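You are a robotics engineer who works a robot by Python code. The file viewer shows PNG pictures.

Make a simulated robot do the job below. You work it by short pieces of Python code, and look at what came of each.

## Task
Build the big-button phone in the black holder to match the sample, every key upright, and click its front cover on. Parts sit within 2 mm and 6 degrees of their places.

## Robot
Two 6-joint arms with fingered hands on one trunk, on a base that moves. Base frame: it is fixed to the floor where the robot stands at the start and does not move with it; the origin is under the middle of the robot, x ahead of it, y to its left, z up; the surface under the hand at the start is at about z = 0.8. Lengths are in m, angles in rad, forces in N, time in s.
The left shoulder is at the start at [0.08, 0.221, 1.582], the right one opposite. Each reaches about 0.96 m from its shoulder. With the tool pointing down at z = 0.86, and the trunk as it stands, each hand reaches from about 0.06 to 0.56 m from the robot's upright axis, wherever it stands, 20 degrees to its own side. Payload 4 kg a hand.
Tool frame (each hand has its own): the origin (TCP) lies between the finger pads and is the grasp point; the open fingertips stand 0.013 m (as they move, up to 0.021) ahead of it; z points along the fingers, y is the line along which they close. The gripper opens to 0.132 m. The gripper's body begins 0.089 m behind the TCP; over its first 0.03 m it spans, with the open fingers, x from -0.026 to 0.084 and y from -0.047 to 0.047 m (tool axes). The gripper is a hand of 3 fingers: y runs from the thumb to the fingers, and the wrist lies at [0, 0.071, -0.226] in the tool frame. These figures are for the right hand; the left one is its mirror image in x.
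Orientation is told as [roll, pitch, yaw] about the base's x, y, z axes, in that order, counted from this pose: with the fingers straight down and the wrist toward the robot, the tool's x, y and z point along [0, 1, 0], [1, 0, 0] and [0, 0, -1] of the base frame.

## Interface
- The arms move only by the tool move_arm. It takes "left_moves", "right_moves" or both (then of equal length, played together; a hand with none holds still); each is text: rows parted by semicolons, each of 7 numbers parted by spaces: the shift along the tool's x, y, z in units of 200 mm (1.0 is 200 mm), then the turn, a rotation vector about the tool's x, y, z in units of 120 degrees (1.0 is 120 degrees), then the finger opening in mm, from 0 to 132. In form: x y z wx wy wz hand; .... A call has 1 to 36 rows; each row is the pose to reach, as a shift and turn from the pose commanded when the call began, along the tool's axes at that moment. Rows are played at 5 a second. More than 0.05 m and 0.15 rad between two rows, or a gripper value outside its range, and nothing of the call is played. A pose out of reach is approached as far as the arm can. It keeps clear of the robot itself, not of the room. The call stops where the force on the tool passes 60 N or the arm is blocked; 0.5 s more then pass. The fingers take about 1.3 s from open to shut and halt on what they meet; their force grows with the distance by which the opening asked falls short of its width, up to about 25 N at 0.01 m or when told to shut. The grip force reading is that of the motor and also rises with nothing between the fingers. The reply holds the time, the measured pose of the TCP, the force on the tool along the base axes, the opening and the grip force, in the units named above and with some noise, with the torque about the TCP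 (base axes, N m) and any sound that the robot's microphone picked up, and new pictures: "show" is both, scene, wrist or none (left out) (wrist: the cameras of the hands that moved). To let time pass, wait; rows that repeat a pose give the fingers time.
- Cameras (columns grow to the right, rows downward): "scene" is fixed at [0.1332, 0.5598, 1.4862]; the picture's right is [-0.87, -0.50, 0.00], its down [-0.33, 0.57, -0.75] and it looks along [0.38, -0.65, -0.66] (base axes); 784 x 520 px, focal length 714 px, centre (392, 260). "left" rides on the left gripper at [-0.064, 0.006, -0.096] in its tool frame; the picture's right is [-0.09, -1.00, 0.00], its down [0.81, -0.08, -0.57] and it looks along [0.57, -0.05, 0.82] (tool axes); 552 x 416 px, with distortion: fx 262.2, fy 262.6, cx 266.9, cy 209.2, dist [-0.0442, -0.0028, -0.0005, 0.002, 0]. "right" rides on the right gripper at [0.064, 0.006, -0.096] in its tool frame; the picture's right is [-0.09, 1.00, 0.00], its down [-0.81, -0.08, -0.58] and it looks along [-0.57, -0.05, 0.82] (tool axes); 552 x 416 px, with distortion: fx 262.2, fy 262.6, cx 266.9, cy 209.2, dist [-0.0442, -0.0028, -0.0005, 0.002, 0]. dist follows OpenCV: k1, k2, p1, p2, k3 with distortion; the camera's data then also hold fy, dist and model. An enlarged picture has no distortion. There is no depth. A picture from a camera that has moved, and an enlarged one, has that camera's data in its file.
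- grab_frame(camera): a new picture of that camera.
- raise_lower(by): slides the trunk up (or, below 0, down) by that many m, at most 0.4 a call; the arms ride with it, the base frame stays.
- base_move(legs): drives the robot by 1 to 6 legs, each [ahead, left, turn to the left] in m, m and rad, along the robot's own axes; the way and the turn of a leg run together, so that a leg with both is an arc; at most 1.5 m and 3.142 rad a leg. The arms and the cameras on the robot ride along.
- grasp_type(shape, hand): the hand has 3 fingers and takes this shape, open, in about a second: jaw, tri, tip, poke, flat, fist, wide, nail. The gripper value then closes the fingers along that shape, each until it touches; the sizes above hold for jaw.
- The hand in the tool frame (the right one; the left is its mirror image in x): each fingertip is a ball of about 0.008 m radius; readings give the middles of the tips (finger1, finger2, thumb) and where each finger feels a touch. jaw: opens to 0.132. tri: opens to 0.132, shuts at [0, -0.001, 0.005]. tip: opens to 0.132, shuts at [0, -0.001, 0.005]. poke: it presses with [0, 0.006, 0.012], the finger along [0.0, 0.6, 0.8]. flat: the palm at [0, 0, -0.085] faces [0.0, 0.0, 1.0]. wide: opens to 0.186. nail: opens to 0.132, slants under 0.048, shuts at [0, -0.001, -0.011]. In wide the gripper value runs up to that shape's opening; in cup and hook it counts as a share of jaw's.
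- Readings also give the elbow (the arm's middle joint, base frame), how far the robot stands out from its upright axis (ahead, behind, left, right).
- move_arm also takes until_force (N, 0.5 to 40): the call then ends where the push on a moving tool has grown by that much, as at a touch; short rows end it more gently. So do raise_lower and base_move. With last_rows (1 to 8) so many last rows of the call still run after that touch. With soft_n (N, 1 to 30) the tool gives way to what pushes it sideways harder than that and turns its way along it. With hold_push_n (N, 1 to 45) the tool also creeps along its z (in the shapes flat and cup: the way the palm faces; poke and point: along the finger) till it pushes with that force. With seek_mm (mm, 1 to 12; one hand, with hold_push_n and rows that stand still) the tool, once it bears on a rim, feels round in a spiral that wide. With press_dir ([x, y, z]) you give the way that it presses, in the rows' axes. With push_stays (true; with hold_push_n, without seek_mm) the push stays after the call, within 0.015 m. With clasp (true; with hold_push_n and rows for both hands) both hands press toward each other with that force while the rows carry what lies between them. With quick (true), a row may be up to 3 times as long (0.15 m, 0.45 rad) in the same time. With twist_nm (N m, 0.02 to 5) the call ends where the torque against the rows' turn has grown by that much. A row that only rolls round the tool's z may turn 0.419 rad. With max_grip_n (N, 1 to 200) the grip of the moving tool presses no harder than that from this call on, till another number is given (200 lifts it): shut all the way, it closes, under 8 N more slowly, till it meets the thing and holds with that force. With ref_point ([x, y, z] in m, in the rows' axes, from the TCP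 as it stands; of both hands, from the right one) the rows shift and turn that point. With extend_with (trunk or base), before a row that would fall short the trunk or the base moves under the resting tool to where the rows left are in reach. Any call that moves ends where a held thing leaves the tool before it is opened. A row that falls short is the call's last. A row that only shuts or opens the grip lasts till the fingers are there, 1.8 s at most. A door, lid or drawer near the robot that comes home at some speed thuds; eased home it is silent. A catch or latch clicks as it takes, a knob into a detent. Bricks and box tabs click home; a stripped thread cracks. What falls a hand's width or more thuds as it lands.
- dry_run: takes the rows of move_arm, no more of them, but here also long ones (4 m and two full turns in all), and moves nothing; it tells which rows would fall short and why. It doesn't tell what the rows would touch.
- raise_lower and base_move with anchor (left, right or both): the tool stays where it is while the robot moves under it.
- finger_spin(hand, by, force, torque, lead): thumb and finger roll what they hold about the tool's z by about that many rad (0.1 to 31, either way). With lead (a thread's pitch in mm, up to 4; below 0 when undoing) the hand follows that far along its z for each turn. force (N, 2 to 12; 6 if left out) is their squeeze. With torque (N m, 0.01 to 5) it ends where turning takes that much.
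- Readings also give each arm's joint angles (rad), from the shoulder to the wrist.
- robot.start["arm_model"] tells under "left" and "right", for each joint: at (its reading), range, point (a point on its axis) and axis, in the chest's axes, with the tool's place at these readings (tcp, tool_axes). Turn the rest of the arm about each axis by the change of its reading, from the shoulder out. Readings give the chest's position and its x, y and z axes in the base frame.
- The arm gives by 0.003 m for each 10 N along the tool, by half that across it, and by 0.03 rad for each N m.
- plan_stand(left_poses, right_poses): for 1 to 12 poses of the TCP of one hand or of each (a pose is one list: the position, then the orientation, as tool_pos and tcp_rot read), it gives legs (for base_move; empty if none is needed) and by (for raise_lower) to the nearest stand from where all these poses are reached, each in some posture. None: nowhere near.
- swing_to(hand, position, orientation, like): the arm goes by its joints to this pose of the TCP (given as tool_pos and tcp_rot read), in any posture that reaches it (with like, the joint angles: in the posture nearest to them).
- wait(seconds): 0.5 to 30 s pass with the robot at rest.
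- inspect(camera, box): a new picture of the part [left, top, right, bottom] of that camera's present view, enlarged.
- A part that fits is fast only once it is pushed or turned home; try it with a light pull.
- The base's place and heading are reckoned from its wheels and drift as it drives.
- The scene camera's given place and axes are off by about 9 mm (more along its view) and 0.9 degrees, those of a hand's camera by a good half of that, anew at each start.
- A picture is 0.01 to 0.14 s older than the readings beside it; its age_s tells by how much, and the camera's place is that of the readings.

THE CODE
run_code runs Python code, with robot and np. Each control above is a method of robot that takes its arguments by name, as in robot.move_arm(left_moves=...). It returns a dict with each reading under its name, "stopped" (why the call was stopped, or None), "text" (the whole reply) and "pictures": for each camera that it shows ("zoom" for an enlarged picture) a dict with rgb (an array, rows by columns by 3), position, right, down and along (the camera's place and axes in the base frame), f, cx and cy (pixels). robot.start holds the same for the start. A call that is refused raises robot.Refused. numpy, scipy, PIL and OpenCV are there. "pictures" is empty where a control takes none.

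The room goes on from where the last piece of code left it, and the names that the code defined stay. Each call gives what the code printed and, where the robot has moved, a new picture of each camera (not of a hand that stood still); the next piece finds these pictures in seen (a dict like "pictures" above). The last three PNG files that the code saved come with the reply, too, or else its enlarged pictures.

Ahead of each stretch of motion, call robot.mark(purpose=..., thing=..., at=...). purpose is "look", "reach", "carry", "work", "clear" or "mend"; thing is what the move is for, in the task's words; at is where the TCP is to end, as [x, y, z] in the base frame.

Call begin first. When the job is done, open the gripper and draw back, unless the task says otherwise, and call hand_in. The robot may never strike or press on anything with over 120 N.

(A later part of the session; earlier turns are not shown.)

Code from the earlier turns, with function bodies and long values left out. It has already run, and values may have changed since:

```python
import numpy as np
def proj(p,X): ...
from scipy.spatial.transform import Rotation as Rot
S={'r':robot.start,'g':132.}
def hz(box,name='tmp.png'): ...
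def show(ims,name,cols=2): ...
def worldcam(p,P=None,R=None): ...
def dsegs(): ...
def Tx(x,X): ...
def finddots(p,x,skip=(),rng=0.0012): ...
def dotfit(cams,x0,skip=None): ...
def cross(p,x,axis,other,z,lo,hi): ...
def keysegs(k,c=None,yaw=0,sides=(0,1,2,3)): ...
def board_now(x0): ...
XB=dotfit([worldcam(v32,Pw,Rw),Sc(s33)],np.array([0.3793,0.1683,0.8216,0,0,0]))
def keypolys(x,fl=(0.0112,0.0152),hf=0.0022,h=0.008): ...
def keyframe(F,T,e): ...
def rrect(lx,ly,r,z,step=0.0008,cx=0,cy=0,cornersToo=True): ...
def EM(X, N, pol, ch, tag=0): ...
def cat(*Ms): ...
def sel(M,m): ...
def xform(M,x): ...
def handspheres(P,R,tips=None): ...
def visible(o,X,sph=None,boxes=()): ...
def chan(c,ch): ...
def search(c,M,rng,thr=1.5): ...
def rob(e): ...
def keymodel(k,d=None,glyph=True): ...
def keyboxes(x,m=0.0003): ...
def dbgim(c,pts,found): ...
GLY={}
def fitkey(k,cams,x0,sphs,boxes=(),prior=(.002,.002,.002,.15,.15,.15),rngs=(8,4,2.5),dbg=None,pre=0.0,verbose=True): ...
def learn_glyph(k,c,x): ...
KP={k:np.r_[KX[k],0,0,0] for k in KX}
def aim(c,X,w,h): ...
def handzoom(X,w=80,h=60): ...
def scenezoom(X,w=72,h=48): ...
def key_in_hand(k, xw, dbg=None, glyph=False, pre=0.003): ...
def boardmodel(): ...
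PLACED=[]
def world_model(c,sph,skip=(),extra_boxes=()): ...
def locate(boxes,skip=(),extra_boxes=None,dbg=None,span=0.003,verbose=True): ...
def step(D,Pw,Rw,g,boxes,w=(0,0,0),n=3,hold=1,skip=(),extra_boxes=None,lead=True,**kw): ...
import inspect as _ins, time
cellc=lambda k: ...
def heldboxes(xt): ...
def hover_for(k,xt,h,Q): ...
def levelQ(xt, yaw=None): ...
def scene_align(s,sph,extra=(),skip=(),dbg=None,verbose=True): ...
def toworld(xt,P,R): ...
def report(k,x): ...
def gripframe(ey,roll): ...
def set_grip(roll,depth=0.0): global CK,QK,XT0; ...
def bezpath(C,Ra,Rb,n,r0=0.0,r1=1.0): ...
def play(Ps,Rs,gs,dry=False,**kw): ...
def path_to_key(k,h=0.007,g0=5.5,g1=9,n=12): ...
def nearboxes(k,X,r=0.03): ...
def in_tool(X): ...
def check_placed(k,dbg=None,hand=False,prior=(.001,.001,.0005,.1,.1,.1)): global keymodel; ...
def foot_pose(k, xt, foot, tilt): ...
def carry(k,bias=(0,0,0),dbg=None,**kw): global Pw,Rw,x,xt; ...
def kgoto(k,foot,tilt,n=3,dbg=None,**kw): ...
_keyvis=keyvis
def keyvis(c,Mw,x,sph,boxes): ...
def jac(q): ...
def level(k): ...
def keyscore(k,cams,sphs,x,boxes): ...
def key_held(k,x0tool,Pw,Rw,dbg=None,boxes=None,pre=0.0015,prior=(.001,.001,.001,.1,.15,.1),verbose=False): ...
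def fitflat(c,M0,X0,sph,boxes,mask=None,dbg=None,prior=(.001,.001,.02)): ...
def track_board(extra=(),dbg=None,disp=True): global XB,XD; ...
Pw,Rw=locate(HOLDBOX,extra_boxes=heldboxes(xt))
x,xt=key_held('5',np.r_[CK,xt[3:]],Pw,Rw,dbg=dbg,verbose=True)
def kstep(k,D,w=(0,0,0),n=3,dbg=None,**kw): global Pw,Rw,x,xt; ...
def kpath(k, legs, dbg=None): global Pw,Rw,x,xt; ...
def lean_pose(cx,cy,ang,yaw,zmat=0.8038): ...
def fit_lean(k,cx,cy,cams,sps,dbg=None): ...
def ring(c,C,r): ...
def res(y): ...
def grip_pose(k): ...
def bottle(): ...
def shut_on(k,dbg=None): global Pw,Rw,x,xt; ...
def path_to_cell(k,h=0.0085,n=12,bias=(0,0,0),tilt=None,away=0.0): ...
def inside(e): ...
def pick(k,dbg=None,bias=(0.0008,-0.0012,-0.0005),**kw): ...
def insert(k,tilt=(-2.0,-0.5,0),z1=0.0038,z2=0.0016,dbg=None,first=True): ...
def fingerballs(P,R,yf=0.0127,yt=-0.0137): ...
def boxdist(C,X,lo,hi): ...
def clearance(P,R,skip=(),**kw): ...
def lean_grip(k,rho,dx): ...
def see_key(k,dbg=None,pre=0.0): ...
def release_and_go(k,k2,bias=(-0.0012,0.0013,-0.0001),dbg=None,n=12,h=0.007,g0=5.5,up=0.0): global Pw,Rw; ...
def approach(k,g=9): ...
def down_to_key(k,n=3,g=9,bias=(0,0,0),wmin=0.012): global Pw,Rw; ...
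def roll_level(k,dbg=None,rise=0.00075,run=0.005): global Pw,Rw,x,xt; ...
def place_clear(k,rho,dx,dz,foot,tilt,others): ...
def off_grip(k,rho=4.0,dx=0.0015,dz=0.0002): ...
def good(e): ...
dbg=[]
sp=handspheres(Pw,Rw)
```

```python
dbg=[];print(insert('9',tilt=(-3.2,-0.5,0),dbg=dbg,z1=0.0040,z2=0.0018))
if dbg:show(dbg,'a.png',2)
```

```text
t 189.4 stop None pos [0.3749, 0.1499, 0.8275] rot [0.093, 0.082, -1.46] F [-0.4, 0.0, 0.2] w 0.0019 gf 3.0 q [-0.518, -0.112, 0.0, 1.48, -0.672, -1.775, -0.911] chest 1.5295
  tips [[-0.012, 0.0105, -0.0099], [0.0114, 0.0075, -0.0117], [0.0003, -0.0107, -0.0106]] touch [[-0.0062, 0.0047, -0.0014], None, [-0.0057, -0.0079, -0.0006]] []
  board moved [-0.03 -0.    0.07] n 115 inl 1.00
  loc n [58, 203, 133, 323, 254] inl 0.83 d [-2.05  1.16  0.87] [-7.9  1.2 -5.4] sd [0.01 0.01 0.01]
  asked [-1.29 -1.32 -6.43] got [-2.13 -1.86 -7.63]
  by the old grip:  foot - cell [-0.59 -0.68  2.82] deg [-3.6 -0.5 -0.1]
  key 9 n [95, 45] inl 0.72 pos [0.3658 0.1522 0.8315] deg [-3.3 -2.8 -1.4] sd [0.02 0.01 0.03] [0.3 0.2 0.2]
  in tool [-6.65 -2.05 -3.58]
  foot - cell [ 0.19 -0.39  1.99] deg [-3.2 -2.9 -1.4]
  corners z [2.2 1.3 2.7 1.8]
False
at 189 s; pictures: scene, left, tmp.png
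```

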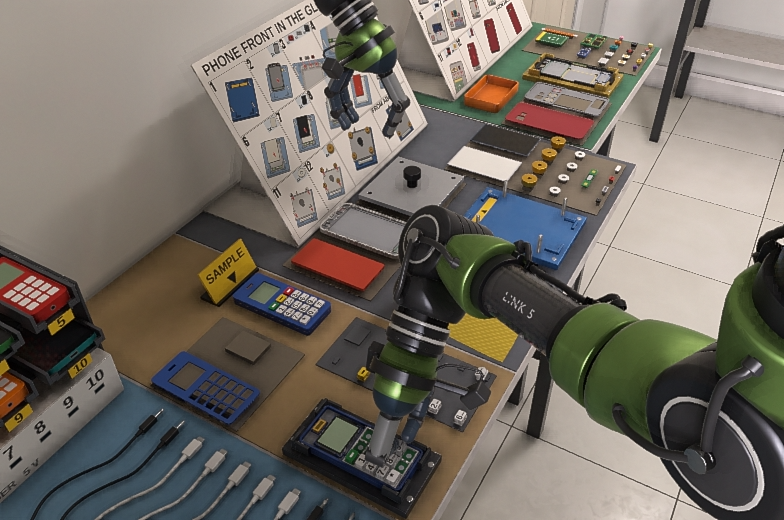

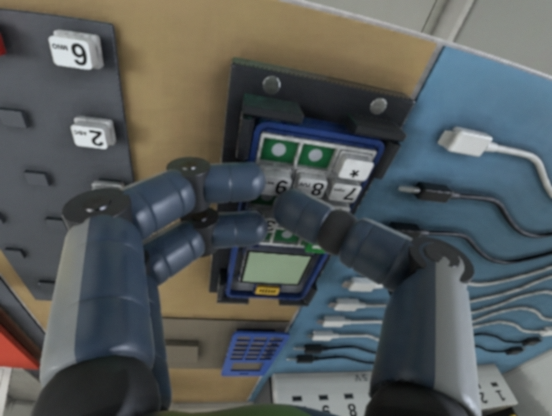

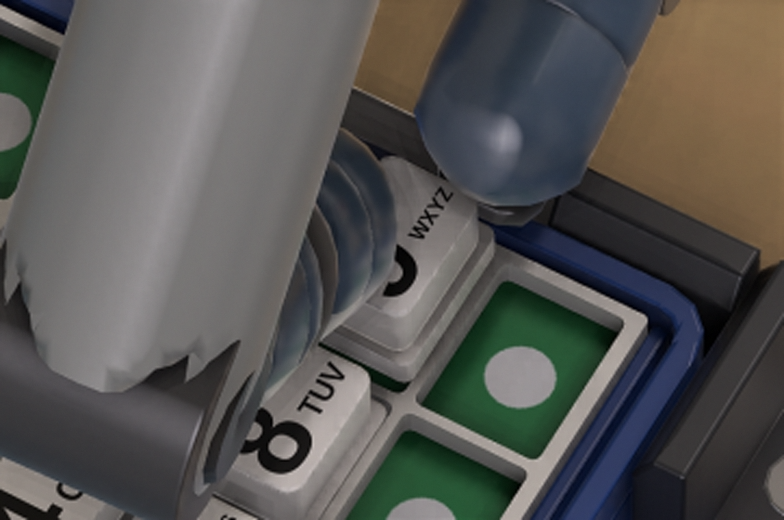

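```python
xt_new=xt.copy()
xo=toworld(np.r_[np.array([-7.05,-1.92,-4.47])*1e-3,xt[3:]],Pw,Rw);xo[3:]=np.radians([-3.6,-0.5,-0.1])+XB[3:]
def overlay(k,xs):
    c=worldcam(hz([238,158,310,212]),Pw,Rw);s=scenezoom(xs[0][:3]-[0,0,.004],42,28);sp=handspheres(Pw,Rw);out=[]
    for X in xs:
        Mw=xform(keymodel(k),X)
        for cam,sph in zip((c,s),sp):out.append(dbgim(cam,proj(cam,Mw['X'][_keyvis(cam,Mw,X,sph,())]),[]))
    return out
show(overlay('9',[xo,x]),'a.png',2)
```

```text
at 189 s; pictures: tmp.png, a.png
```

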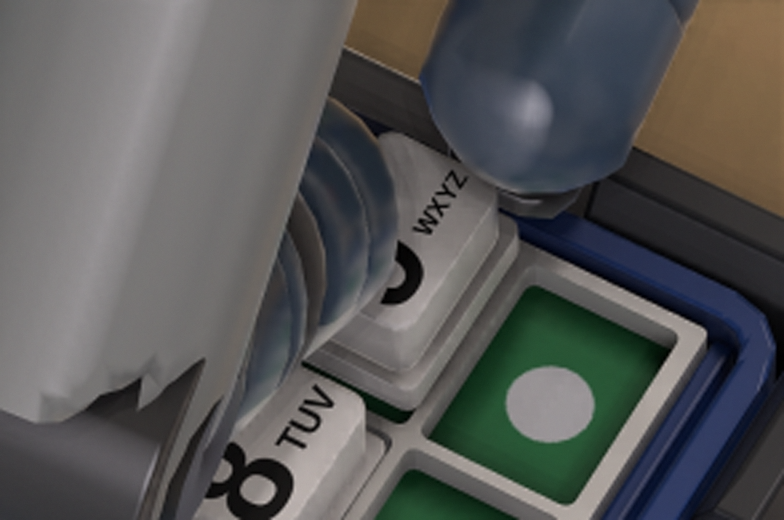

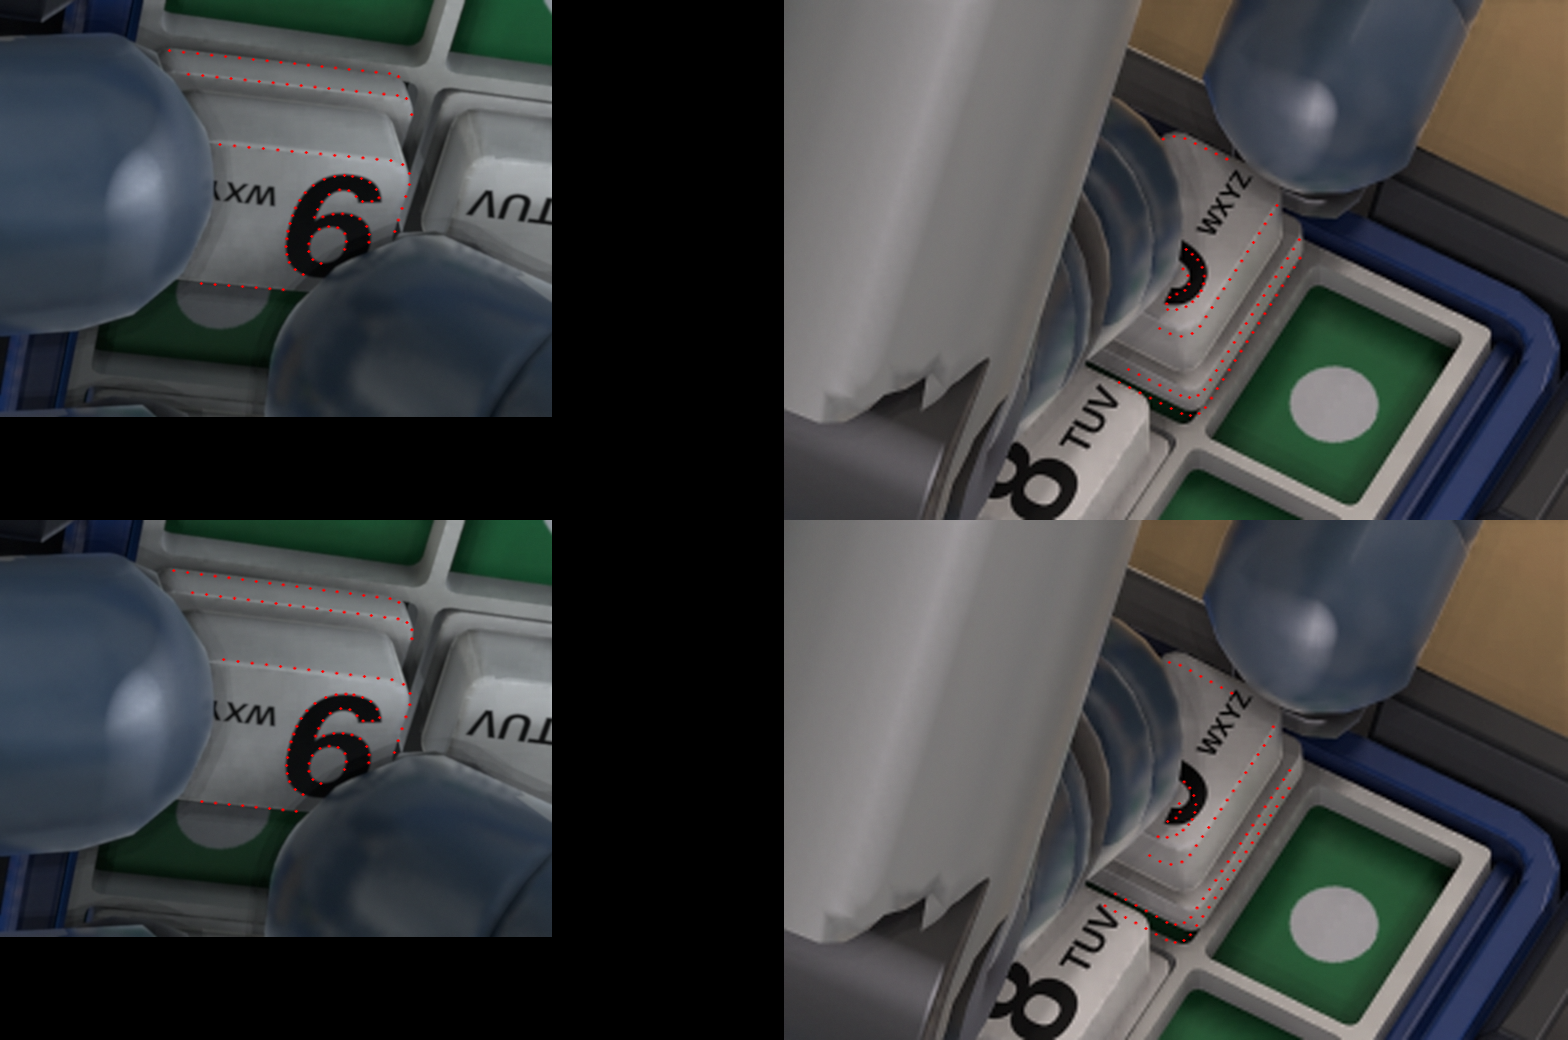

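```python
x=xo.copy();xt=in_tool(x)
def key_held(k,x0tool,Pw,Rw,dbg=None,boxes=None,pre=0.0015,prior=(.001,.001,.001,.1,.15,.1),verbose=False):
    x0=toworld(x0tool,Pw,Rw)
    if boxes is None:boxes=nearboxes(k,x0)
    c=worldcam(hz([228,150,320,219]),Pw,Rw);sp=handspheres(Pw,Rw);s=scenezoom(x0[:3]-[0,0,.004],60,40)
    x1=fitkey(k,[c],x0,sp[:1],boxes,prior=(.0004,.0004,.0004)+tuple(prior[3:]),pre=pre,verbose=False)
    ray_=x1[:3]-c['position'];ray_/=np.linalg.norm(ray_);t0=(x0[:3]-x1[:3])@Rw[:,2]/(ray_@Rw[:,2]);res=[]
    for t in np.arange(-0.0008,0.00081,0.0004):
        y=x1.copy();y[:3]+=ray_*(t0+t);y=fitkey(k,[c,s],y,sp,boxes,prior=prior,rngs=(3.5,2.5,2.5),verbose=False)
        sc_=keyscore(k,[c,s],sp,y,boxes);zt=(Rw.T@(y[:3]-Pw))[2];res.append((sc_.sum()-0.25*((zt-0.5*(x0tool[2]-0.00435))/0.0004)**2,y))
        if verbose:print('   ',round(t*1e3,1),sc_.round(2),(Rw.T@(y[:3]-Pw)*1e3).round(2),np.degrees(y[3:]).round(1))
    y=max(res,key=lambda a:a[0])[1];x=fitkey(k,[c,s],y,sp,boxes,prior=prior,rngs=(2.5,),dbg=dbg)
    xt=np.r_[Rw.T@(x[:3]-Pw),Rot.from_matrix(Rw.T@Rot.from_rotvec(x[3:]).as_matrix()).as_rotvec()];print('  in tool',(xt[:3]*1e3).round(2))
    return x,xt
dbg=[];z=np.zeros(3)
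e=kpath('9',[([0.0006,0.0005,0.0001],z),([0.0006,0.0006,-0.0007],z),([0.0006,0.0009,-0.0013],z)],dbg);print(inside(e))
show(dbg,'a.png',2)
```

```text
t 190.6 stop None pos [0.3748, 0.1507, 0.8274] rot [0.093, 0.082, -1.46] F [-0.1, 0.2, -0.1] w 0.0019 gf 2.8 q [-0.518, -0.11, 0.0, 1.475, -0.672, -1.773, -0.909] chest 1.5295
  tips [[-0.012, 0.0105, -0.0099], [0.0114, 0.0075, -0.0117], [0.0003, -0.0107, -0.0106]] touch [[-0.007, 0.0051, -0.0025], None, [-0.0047, -0.0083, -0.0011]] []
  board moved [-0.    0.01 -0.11] n 113 inl 1.00
  loc n [57, 211, 133, 315, 249] inl 0.84 d [-1.47  0.58 -0.04] [-7.8  1.1 -4.7] sd [0.01 0.01 0.01]
  asked [ 0.6  0.9 -1.3] got [ 0.48  0.22 -1.  ]
  by the old grip:  foot - cell [-0.1  -0.48  1.82] deg [-3.6 -0.5 -0.1]
  key 9 n [94, 65] inl 0.77 pos [0.3657 0.1521 0.8312] deg [-2.1 -2.2 -0.6] sd [0.01 0.01 0.02] [0.3 0.2 0.2]
  in tool [-7.1  -1.94 -4.35]
  foot - cell [ 0.1  -0.24  1.7 ] deg [-2.  -2.3 -0.6]
  corners z [1.8 1.2 2.2 1.6]
True
at 191 s; pictures: scene, tmp.png, a.png
```

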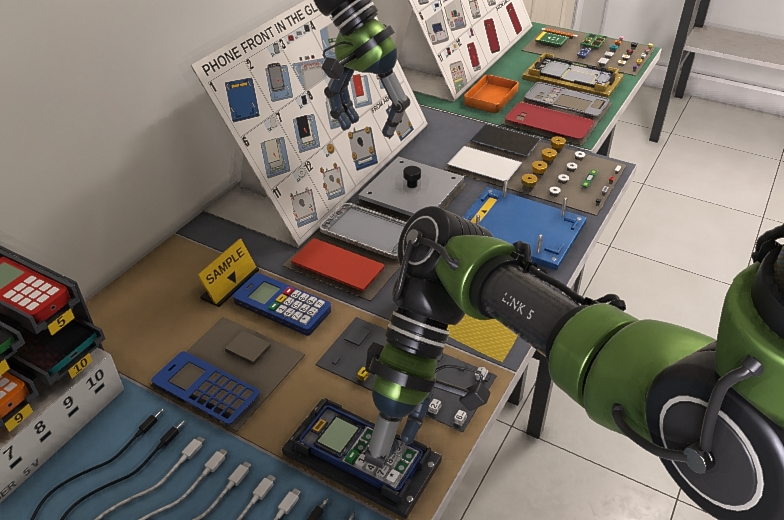

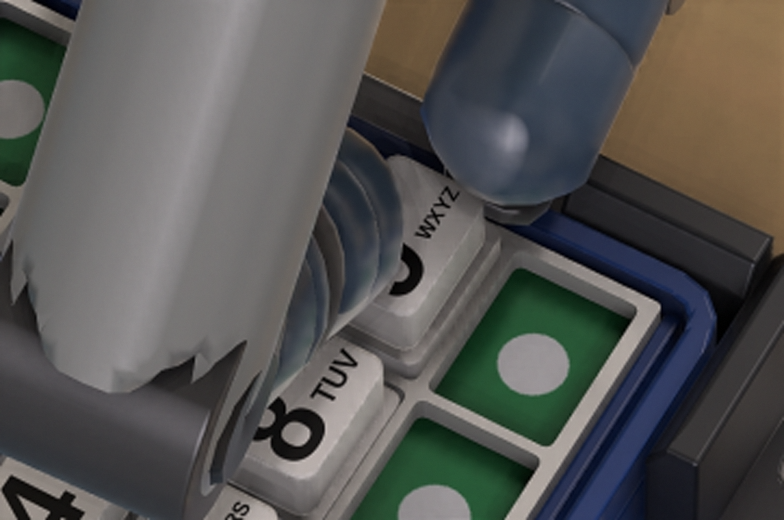

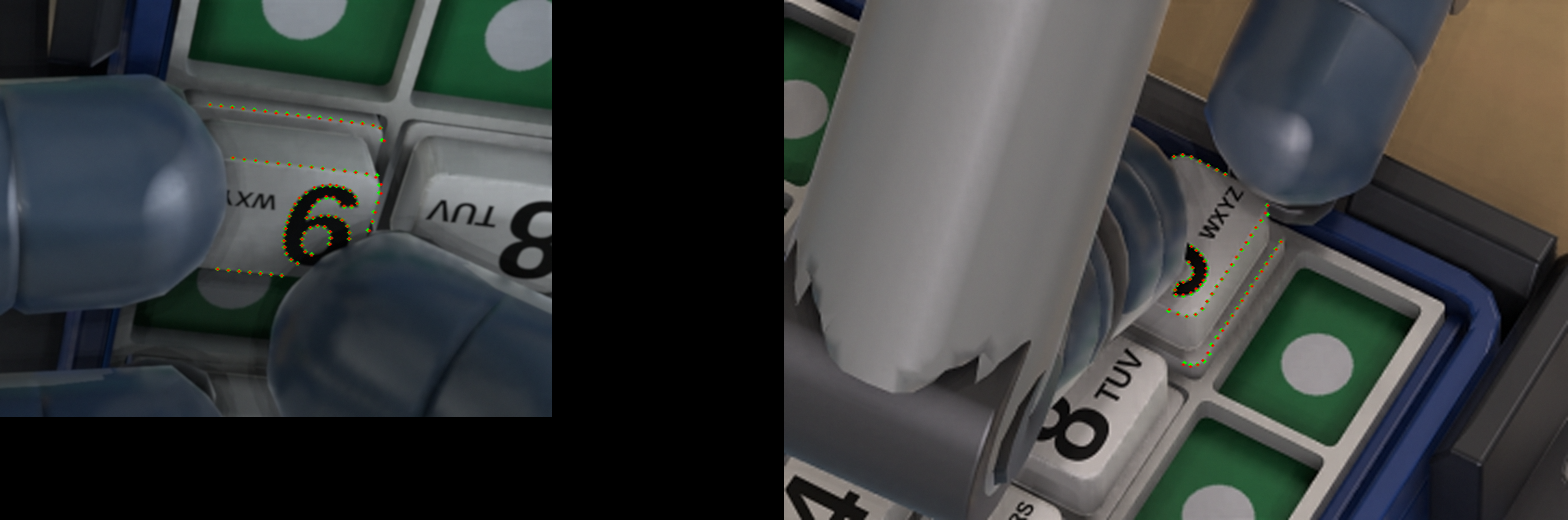

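```python
src=_ins.getsource(release_and_go).replace("P0=Pw+[0,0,up]","P0=Pw+(np.array(up) if np.ndim(up) else [0,0,up])").replace("if up:","if np.any(up):")
exec(src)
off_grip('2',3.5,0.0016,0.0004)
dbg=[]
print(release_and_go('9','2',dbg=dbg,n=9,up=(0,0.0003,-0.0005)))
if dbg:show(dbg,'a.png',2)
```

```text
every row is in reach
t 191.5 stop None pos [0.3753, 0.1512, 0.8269] rot [0.093, 0.082, -1.46] F [0.1, -1.3, -0.4] w 0.0049 gf 0.1 q [-0.515, -0.11, 0.0, 1.471, -0.672, -1.77, -0.911] chest 1.5295
t 193.7 stop None pos [0.3711, 0.0696, 0.8171] rot [0.081, 0.152, -1.426] F [0.0, 0.2, 0.0] w 0.0091 gf 0.0 q [-0.731, 0.073, 0.0, 1.223, -0.599, -1.915, -0.693] chest 1.5295
  board moved [0.05 0.   0.06] n 242 inl 1.00
  display moved [ 0.    0.   -0.03] n 88 inl 1.00
  loc n [308, 106, 222, 147, 685, 36] inl 0.83 d [ 0.12 -0.75  1.23] [ 1.1 -2.1 -3.3] sd [0.01 0.01 0.02]
  err [ 1.06 -0.96  0.6 ] [ 6.1 -0.9  2. ]
  placed 5 inl 0.79 top - seat [-0.2   0.18 -0.05] deg [-0.1 -0.6  0.5]
  placed 8 inl 0.79 top - seat [-0.29  0.2  -0.06] deg [ 0.1 -0.6  0.5]
  placed 9 inl 0.90 top - seat [0.13 0.28 0.1 ] deg [-0.1 -0.6  0.2]
  key 2 n [150, 121] inl 0.69 pos [0.3631 0.0694 0.8147] deg [-0.1 -1.   0. ] sd [0.01 0.01 0.02] [0.1 0.1 0.1]
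True
at 194 s; pictures: scene, left, tmp.png, a.png
```

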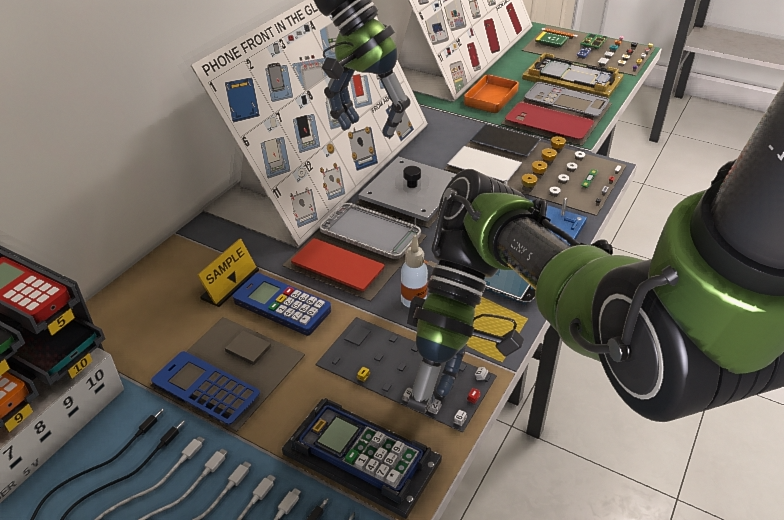

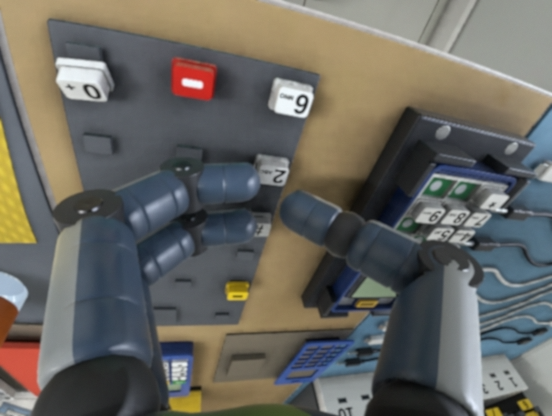

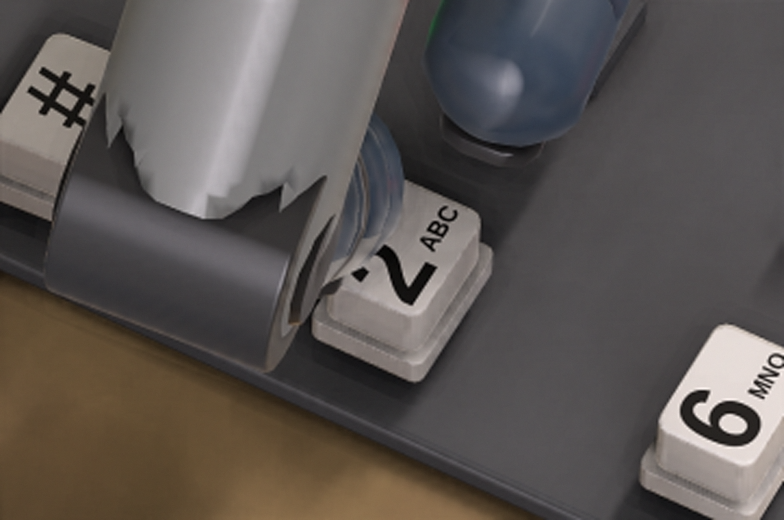

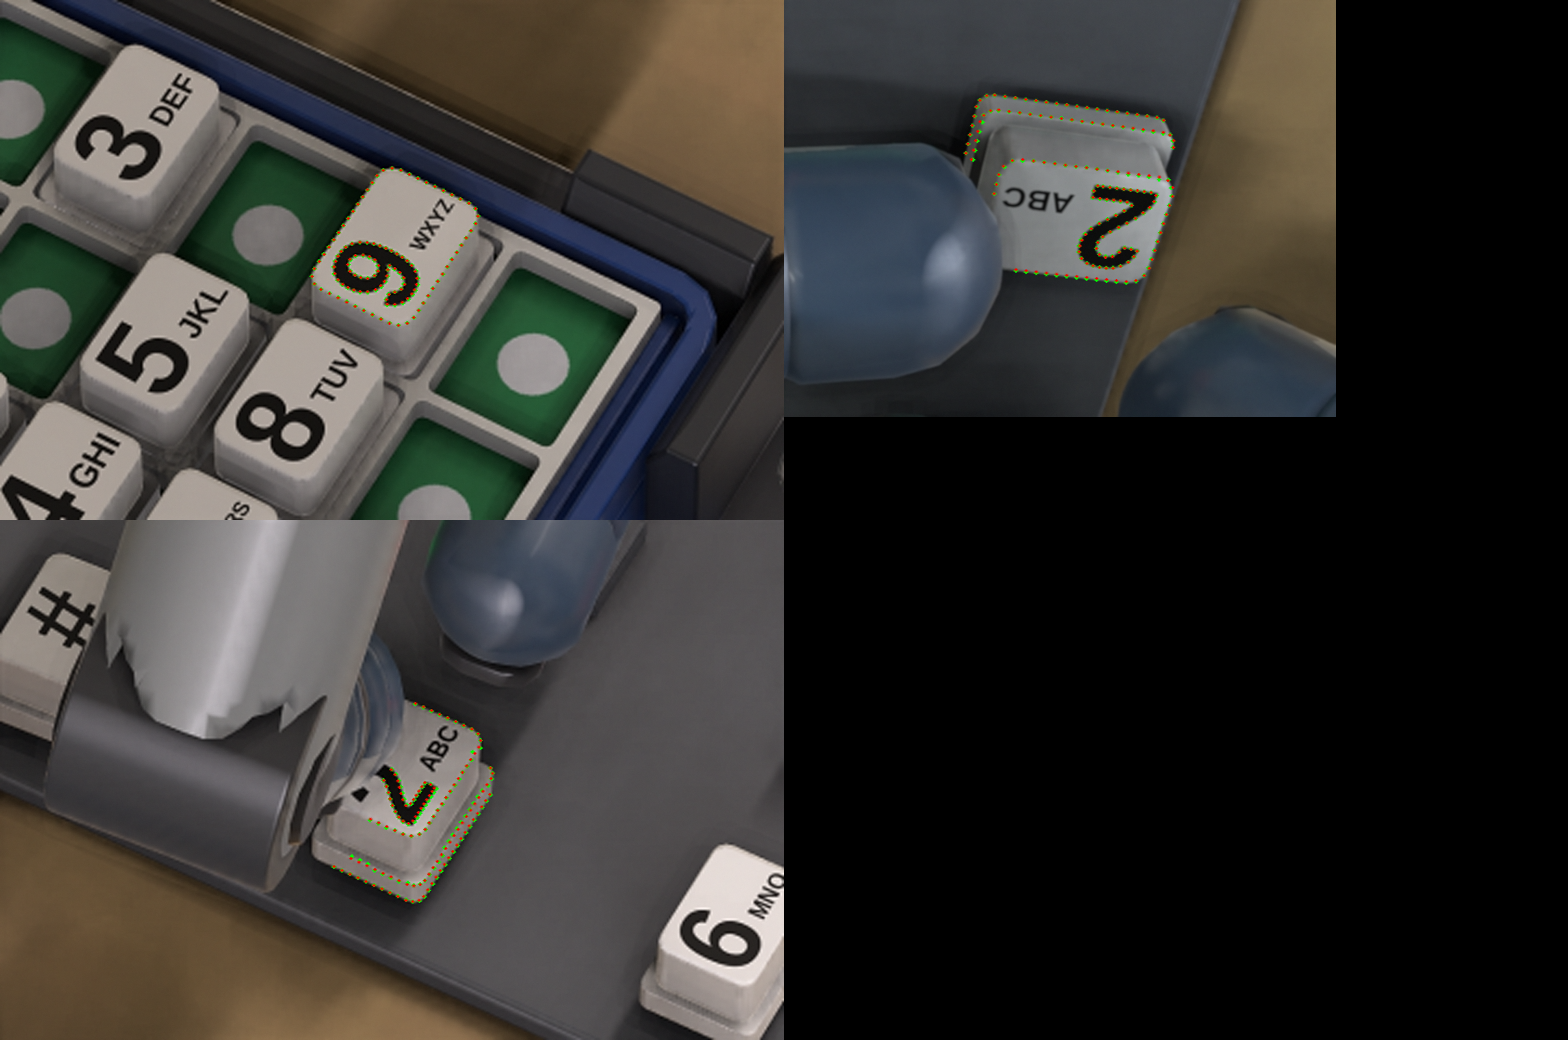

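```python
level('2');off_grip('2',3.5,0.0016,0.0004);dbg=[]
def good(e):return abs(e[0])<0.0010 and abs(e[1])<0.0013 and -0.0006<e[2]<0.00055
if approach('2') and shut_on('2',dbg):
    print(carry('2',bias=(0.0002,-0.0018,-0.0002),dbg=dbg,n=10,h=0.0105,tilt=np.radians([-8,0,-1.5])))
if dbg:show(dbg,'a.png',2)
```

```text
t 194.6 stop None pos [0.3735, 0.0695, 0.8091] rot [0.081, 0.152, -1.426] F [0.1, 0.3, -1.1] w 0.0091 gf 0.2 q [-0.73, 0.084, 0.0, 1.189, -0.593, -1.892, -0.677] chest 1.5295
  tips [[-0.0117, 0.013, -0.0113], [0.0126, 0.012, -0.011], [-0.0001, -0.0137, -0.0121]] touch None []
  loc n [269, 120, 111, 142, 608, 45] inl 0.83 d [-1.71 -0.41  1.4 ] [ 1.6 -0.2 -2.2] sd [0.01 0.01 0.02]
  asked [ 0.05 -0.24 -7.4 ] [0. 0. 0.] got [ 0.56  0.24 -7.83] [0.5 2.  1.1]
  hand - grip pose [ 0.5   0.54 -0.33] [0.4 0.1 0.2]
t 195.6 stop None pos [0.3733, 0.0695, 0.8088] rot [0.081, 0.152, -1.426] F [0.2, 0.0, 0.6] w 0.0024 gf 3.3 q [-0.73, 0.084, 0.0, 1.187, -0.593, -1.892, -0.677] chest 1.5295
  tips [[-0.0123, 0.01, -0.0098], [0.0122, 0.007, -0.0114], [0.0004, -0.0094, -0.0125]] touch [[-0.0066, 0.005, -0.0031], None, [-0.005, -0.009, -0.0017]] []
  loc n [271, 117, 110, 631, 43] inl 0.86 d [-1.73 -0.54  1.69] [-1.2 -4.4 -3.1] sd [0.01 0.02 0.05]
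  key 2 n [104, 97] inl 0.71 pos [0.3624 0.0695 0.8154] deg [ 1.7 -1.5  1.9] sd [0.02 0.01 0.03] [0.3 0.1 0.2]
  in tool [-8.64 -2.51 -5.34]
  held True ok True
every row is in reach
t 198.3 stop None pos [0.4016, 0.1678, 0.8348] rot [0.036, 0.009, -1.457] F [-0.5, -0.1, 0.7] w 0.0017 gf 3.4 q [-0.374, -0.072, 0.0, 1.477, -0.637, -1.719, -1.065] chest 1.5295
  held True [[-0.0067, 0.005, -0.0033], None, [-0.0053, -0.0076, -0.0023]]
  loc n [620, 25, 404, 43, 623, 121] inl 0.87 d [-0.88  1.5  -0.29] [-1.3 -8.5 -4.1] sd [0.01 0.01 0.02]
  err [-0.52  1.95 -0.13] [-2.7 -5.2  1.9]
  key 2 n [105, 94] inl 0.63 pos [0.3915 0.1701 0.8391] deg [-3.4 -2.4  0.8] sd [0.01 0.01 0.02] [0.2 0.1 0.1]
  in tool [-8.85 -1.89 -4.99]
  foot - cell [-0.19  0.56  9.7 ] deg [-3.3 -2.5  0.8]
True
at 198 s; pictures: scene, left, tmp.png, a.png
```

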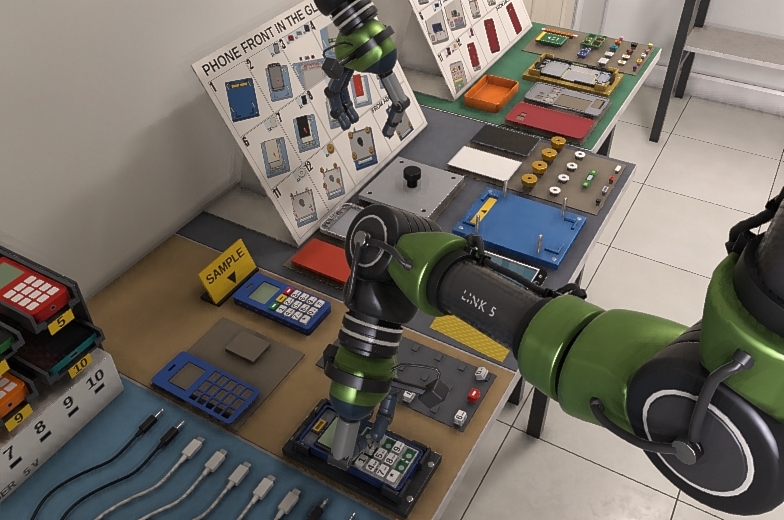

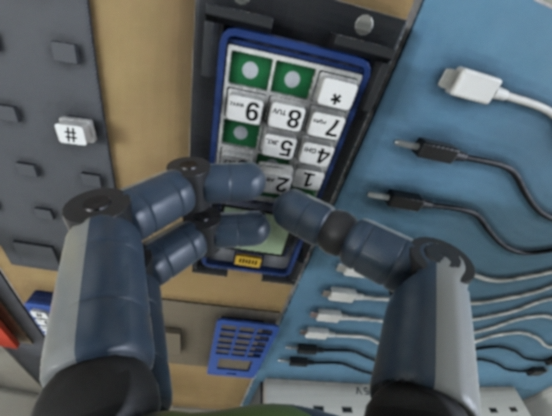

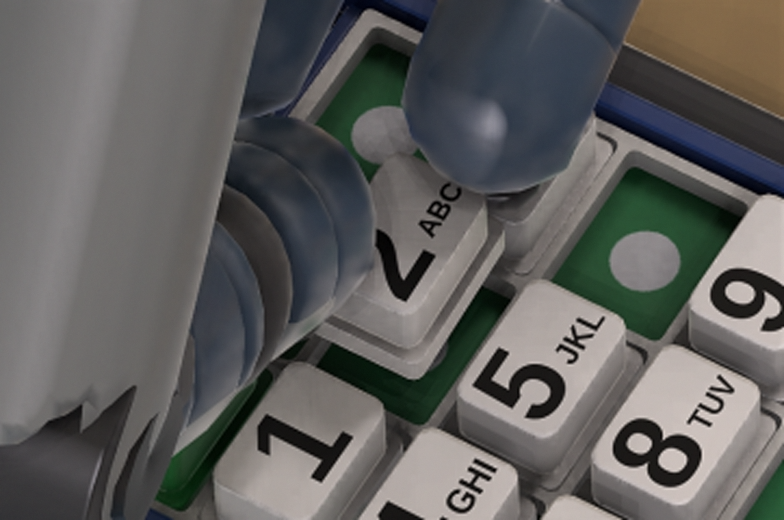

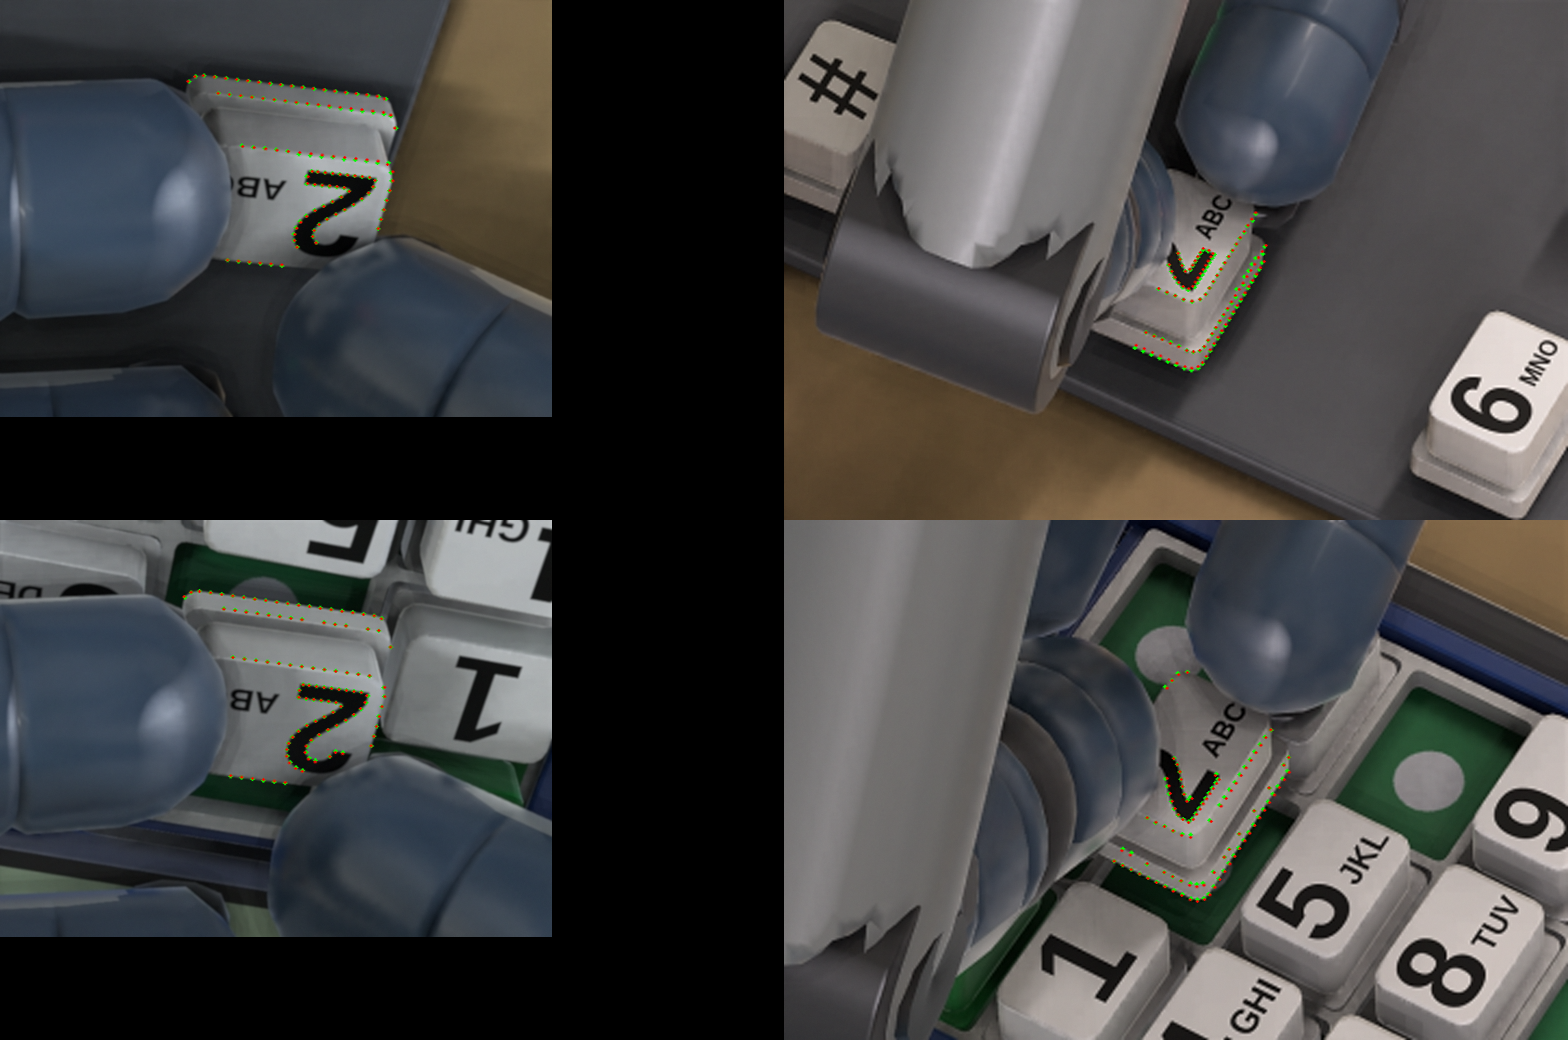

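```python
def pc(k,foot,tilt):
    P_,Q_=foot_pose(k,xt,np.array([0,0,foot]),np.radians(tilt));T=np.array(S['r']['left_fingertips'])
    tips=np.array([[-0.012,0.0104,-0.0098],[0.012,0.007,-0.0114],[0,-0.0103,-0.0115]])
    C=[P_+Q_@t for t in tips]+[P_+Q_@np.array([-0.012,0.032,-0.0150])];r=np.array([.008,.008,.008,.009]);C=np.array(C);res={}
    for kk in PLACED:
        d=boxdist(C,*keyboxes(KP[kk],0)[0])-r
        if d.min()<0.001:res[kk]=(int(d.argmin()),round(float(d.min())*1e3,1))
    nail=[round(float((P_+Q_@np.array(p))[2]-0.8295)*1e3,1) for p in[(-0.007,0.005,-0.002),(-0.005,-0.009,-0.001)]]
    return res,nail
for t in(-4,-6,-8,-10):
    print(t,[(f,pc('2',f*1e-3,(t,0,0))) for f in(2.6,2.0)])
```

```text
-4 [(2.6, ({'3': (0, -0.6)}, [-0.5, -1.5])), (2.0, ({'G': (2, 0.5), '3': (0, -1.2)}, [-1.1, -2.1]))]
-6 [(2.6, ({'G': (2, 0.8), '3': (0, -0.2)}, [-0.3, -1.8])), (2.0, ({'G': (2, 0.2), '3': (0, -0.8), '1': (2, 0.7)}, [-0.9, -2.4]))]
-8 [(2.6, ({'G': (2, 0.4), '3': (0, 0.2), '1': (2, 0.9)}, [-0.1, -2.1])), (2.0, ({'G': (2, -0.2), '3': (0, -0.4), '1': (2, 0.3)}, [-0.7, -2.7]))]
-10 [(2.6, ({'G': (2, 0.0), '3': (0, 0.6), '1': (2, 0.5)}, [0.1, -2.3])), (2.0, ({'G': (2, -0.6), '3': (0, -0.0), '1': (2, -0.0)}, [-0.5, -2.9]))]
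at 198 s; pictures: none, as the robot has not moved
```

```python
dbg=[];print(insert('2',tilt=(-7,-0.5,0),dbg=dbg,z1=0.0046,z2=0.0024))
if dbg:show(dbg,'a.png',2)
```

```text
t 199.2 stop None pos [0.4026, 0.169, 0.8286] rot [-0.002, -0.048, -1.473] F [0.4, -0.5, 0.0] w 0.0017 gf 2.5 q [-0.332, -0.065, 0.0, 1.466, -0.586, -1.684, -1.126] chest 1.5295
  tips [[-0.0123, 0.01, -0.0098], [0.0112, 0.0056, -0.0119], [0.0004, -0.0094, -0.0125]] touch [[-0.0076, 0.0053, -0.0028], None, [-0.0045, -0.0077, -0.0024]] []
  board moved [-0.05  0.01  0.67] n 138 inl 1.00
  loc n [535, 39, 385, 27, 611, 122] inl 0.87 d [-1.68 -0.41  0.79] [-0.4 -7.2 -3.4] sd [0.01 0.01 0.02]
  asked [ 0.26 -0.72 -5.38] got [ 0.2  -0.71 -5.11]
  by the old grip:  foot - cell [-0.03 -0.2   4.86] deg [-6.7 -0.6 -0.1]
  key 2 n [109, 85] inl 0.60 pos [0.3922 0.1699 0.8336] deg [-1.6 -0.5  2. ] sd [0.02 0.01 0.04] [0.3 0.1 0.2]
  in tool [-8.53 -1.89 -4.31]
  foot - cell [0.3  0.51 4.14] deg [-1.5 -0.6  2. ]
  corners z [4.3 3.9 4.4 4. ]
t 200.3 stop None pos [0.3999, 0.1667, 0.8278] rot [-0.011, -0.145, -1.51] F [-0.5, -1.2, 0.8] w 0.0016 gf 2.9 q [-0.274, -0.089, 0.0, 1.501, -0.518, -1.613, -1.211] chest 1.5295
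  tips [[-0.0123, 0.01, -0.0098], [0.0112, 0.0056, -0.0119], [0.0001, -0.0097, -0.0121]] touch [[-0.0067, 0.0054, -0.0022], None, [-0.0049, -0.0072, -0.0019]] []
  board moved [-0.03  0.03 -0.06] n 138 inl 1.00
  loc n [527, 41, 386, 26, 610, 120] inl 0.86 d [0.54 0.81 0.3 ] [ 0.7 -4.3 -4. ] sd [0.01 0.01 0.02]
  asked [-0.29 -0.07 -1.74] got [-0.48 -1.08 -1.29]
  by the old grip:  foot - cell [-0.12 -0.62  2.78] deg [-7.  -0.2 -0.2]
  key 2 n [92, 93] inl 0.76 pos [0.3914 0.1695 0.8327] deg [-11.7  -1.2  -2.1] sd [0.02 0.01 0.03] [0.3 0.1 0.1]
  in tool [-8.91 -1.79 -4.88]
  foot - cell [-0.37 -1.29  3.46] deg [-11.6  -1.3  -2.1]
  corners z [4.9 1.7 5.2 2. ]
False
at 200 s; pictures: scene, left, tmp.png, a.png
```

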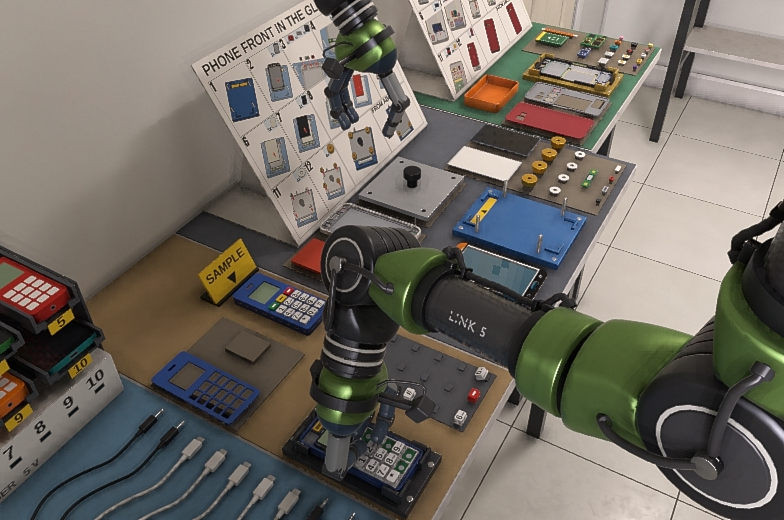

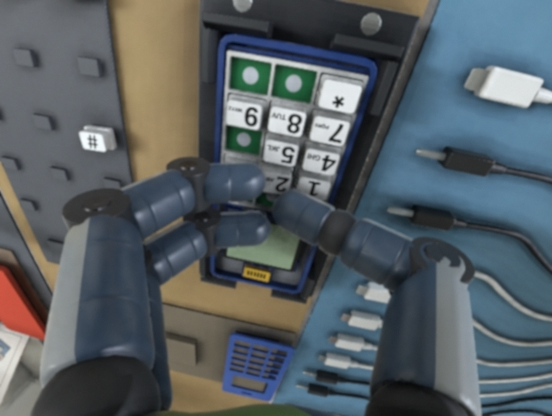

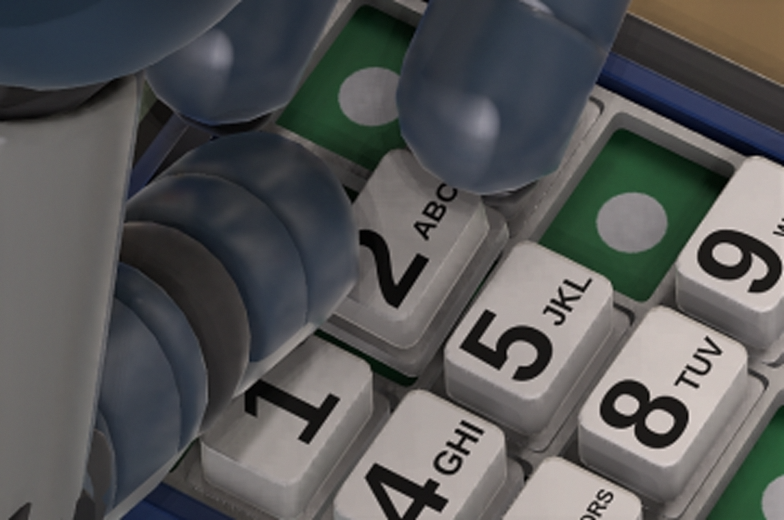

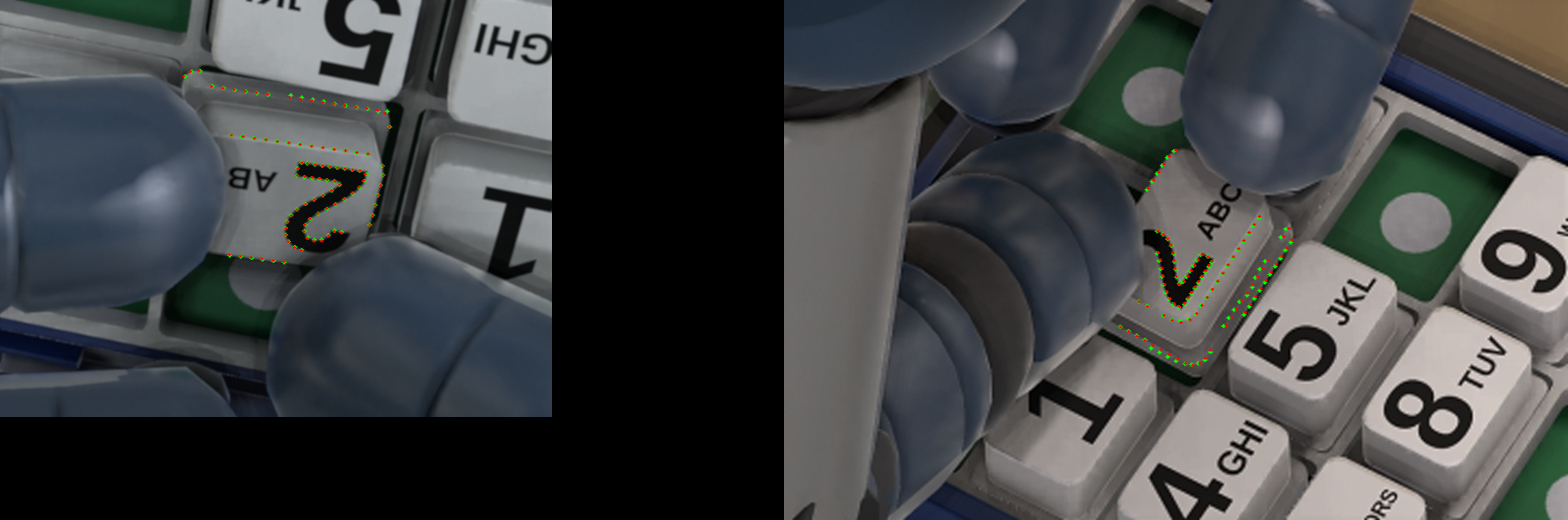

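```python
def key_held(k,x0tool,Pw,Rw,dbg=None,boxes=None,pre=0.0015,prior=(.001,.001,.001,.1,.15,.1),verbose=False):
    x0=toworld(x0tool,Pw,Rw)
    if boxes is None:boxes=nearboxes(k,x0)
    c=worldcam(hz([228,150,320,219]),Pw,Rw);sp=handspheres(Pw,Rw);s=scenezoom(x0[:3]-[0,0,.004],60,40)
    x1=fitkey(k,[c],x0,sp[:1],boxes,prior=(.0004,.0004,.0004)+tuple(prior[3:]),pre=pre,verbose=False);res=[]
    x2=fitkey(k,[c],x0,sp[:1],boxes,prior=(.0003,.0003,.0001,.004,.02,.01),pre=pre,verbose=False)
    for xa in(x1,x2):
        ray_=xa[:3]-c['position'];ray_/=np.linalg.norm(ray_);t0=(x0[:3]-xa[:3])@Rw[:,2]/(ray_@Rw[:,2])
        for t in np.arange(-0.0006,0.00061,0.0006):
            y=xa.copy();y[:3]+=ray_*(t0+t);y=fitkey(k,[c,s],y,sp,boxes,prior=prior,rngs=(3.5,2.5,2.5),verbose=False)
            sc_=keyscore(k,[c,s],sp,y,boxes);zt=(Rw.T@(y[:3]-Pw))[2];dw=(Rot.from_rotvec(y[3:])*Rot.from_rotvec(x0[3:]).inv()).as_rotvec()
            res.append((sc_.sum()-0.2*((zt-x0tool[2])/0.0005)**2-0.15*(dw[0]/0.04)**2,y))
            if verbose:print('   ',round(t*1e3,1),sc_.round(2),(Rw.T@(y[:3]-Pw)*1e3).round(2),np.degrees(y[3:]).round(1))
    y=max(res,key=lambda a:a[0])[1];x=fitkey(k,[c,s],y,sp,boxes,prior=prior,rngs=(2.5,),dbg=dbg)
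    xt=np.r_[Rw.T@(x[:3]-Pw),Rot.from_matrix(Rw.T@Rot.from_rotvec(x[3:]).as_matrix()).as_rotvec()];print('  in tool',(xt[:3]*1e3).round(2))
    return x,xt
dbg=[];w=np.radians([4.3,0,1.7]);D=np.array([0.0003,0.0012,-0.0011])
e=kpath('2',[(D*[0.6,0.3,0.3],w*0.3),(D*[1,0.7,0.75],w*0.75),(D,w)],dbg);print(inside(e))
show(dbg,'a.png',2)
```

```text
t 201.4 stop None pos [0.4024, 0.1676, 0.8261] rot [-0.006, -0.071, -1.483] F [0.4, 0.1, 1.8] w 0.0015 gf 3.0 q [-0.318, -0.068, 0.0, 1.466, -0.571, -1.66, -1.143] chest 1.5295
  tips [[-0.0123, 0.0116, -0.01], [0.0112, 0.0056, -0.0119], [0.0001, -0.0097, -0.0121]] touch [[-0.0066, 0.0061, -0.0037], None, [-0.0042, -0.0102, -0.0013]] []
  board moved [ 0.2   0.09 -0.04] n 132 inl 1.00
  loc n [516, 16, 386, 30, 606, 122] inl 0.87 d [-1.14  0.67  0.98] [  0.8 -10.1  -4.5] sd [0.01 0.01 0.02]
  asked [ 0.31  1.23 -1.13] got [ 0.82  0.76 -1.02]
  by the old grip:  foot - cell [ 0.27 -0.64  2.42] deg [-7.4 -1.7 -0.6]
  key 2 n [94, 95] inl 0.70 pos [0.3922 0.1695 0.8317] deg [-7.1 -1.8 -0.6] sd [0.02 0.01 0.03] [0.3 0.2 0.1]
  in tool [-8.86 -1.65 -4.81]
  foot - cell [ 0.34 -0.73  2.36] deg [-7.  -1.9 -0.6]
  corners z [3.1 1.2 3.5 1.6]
False
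at 202 s; pictures: scene, left, tmp.png, a.png
```

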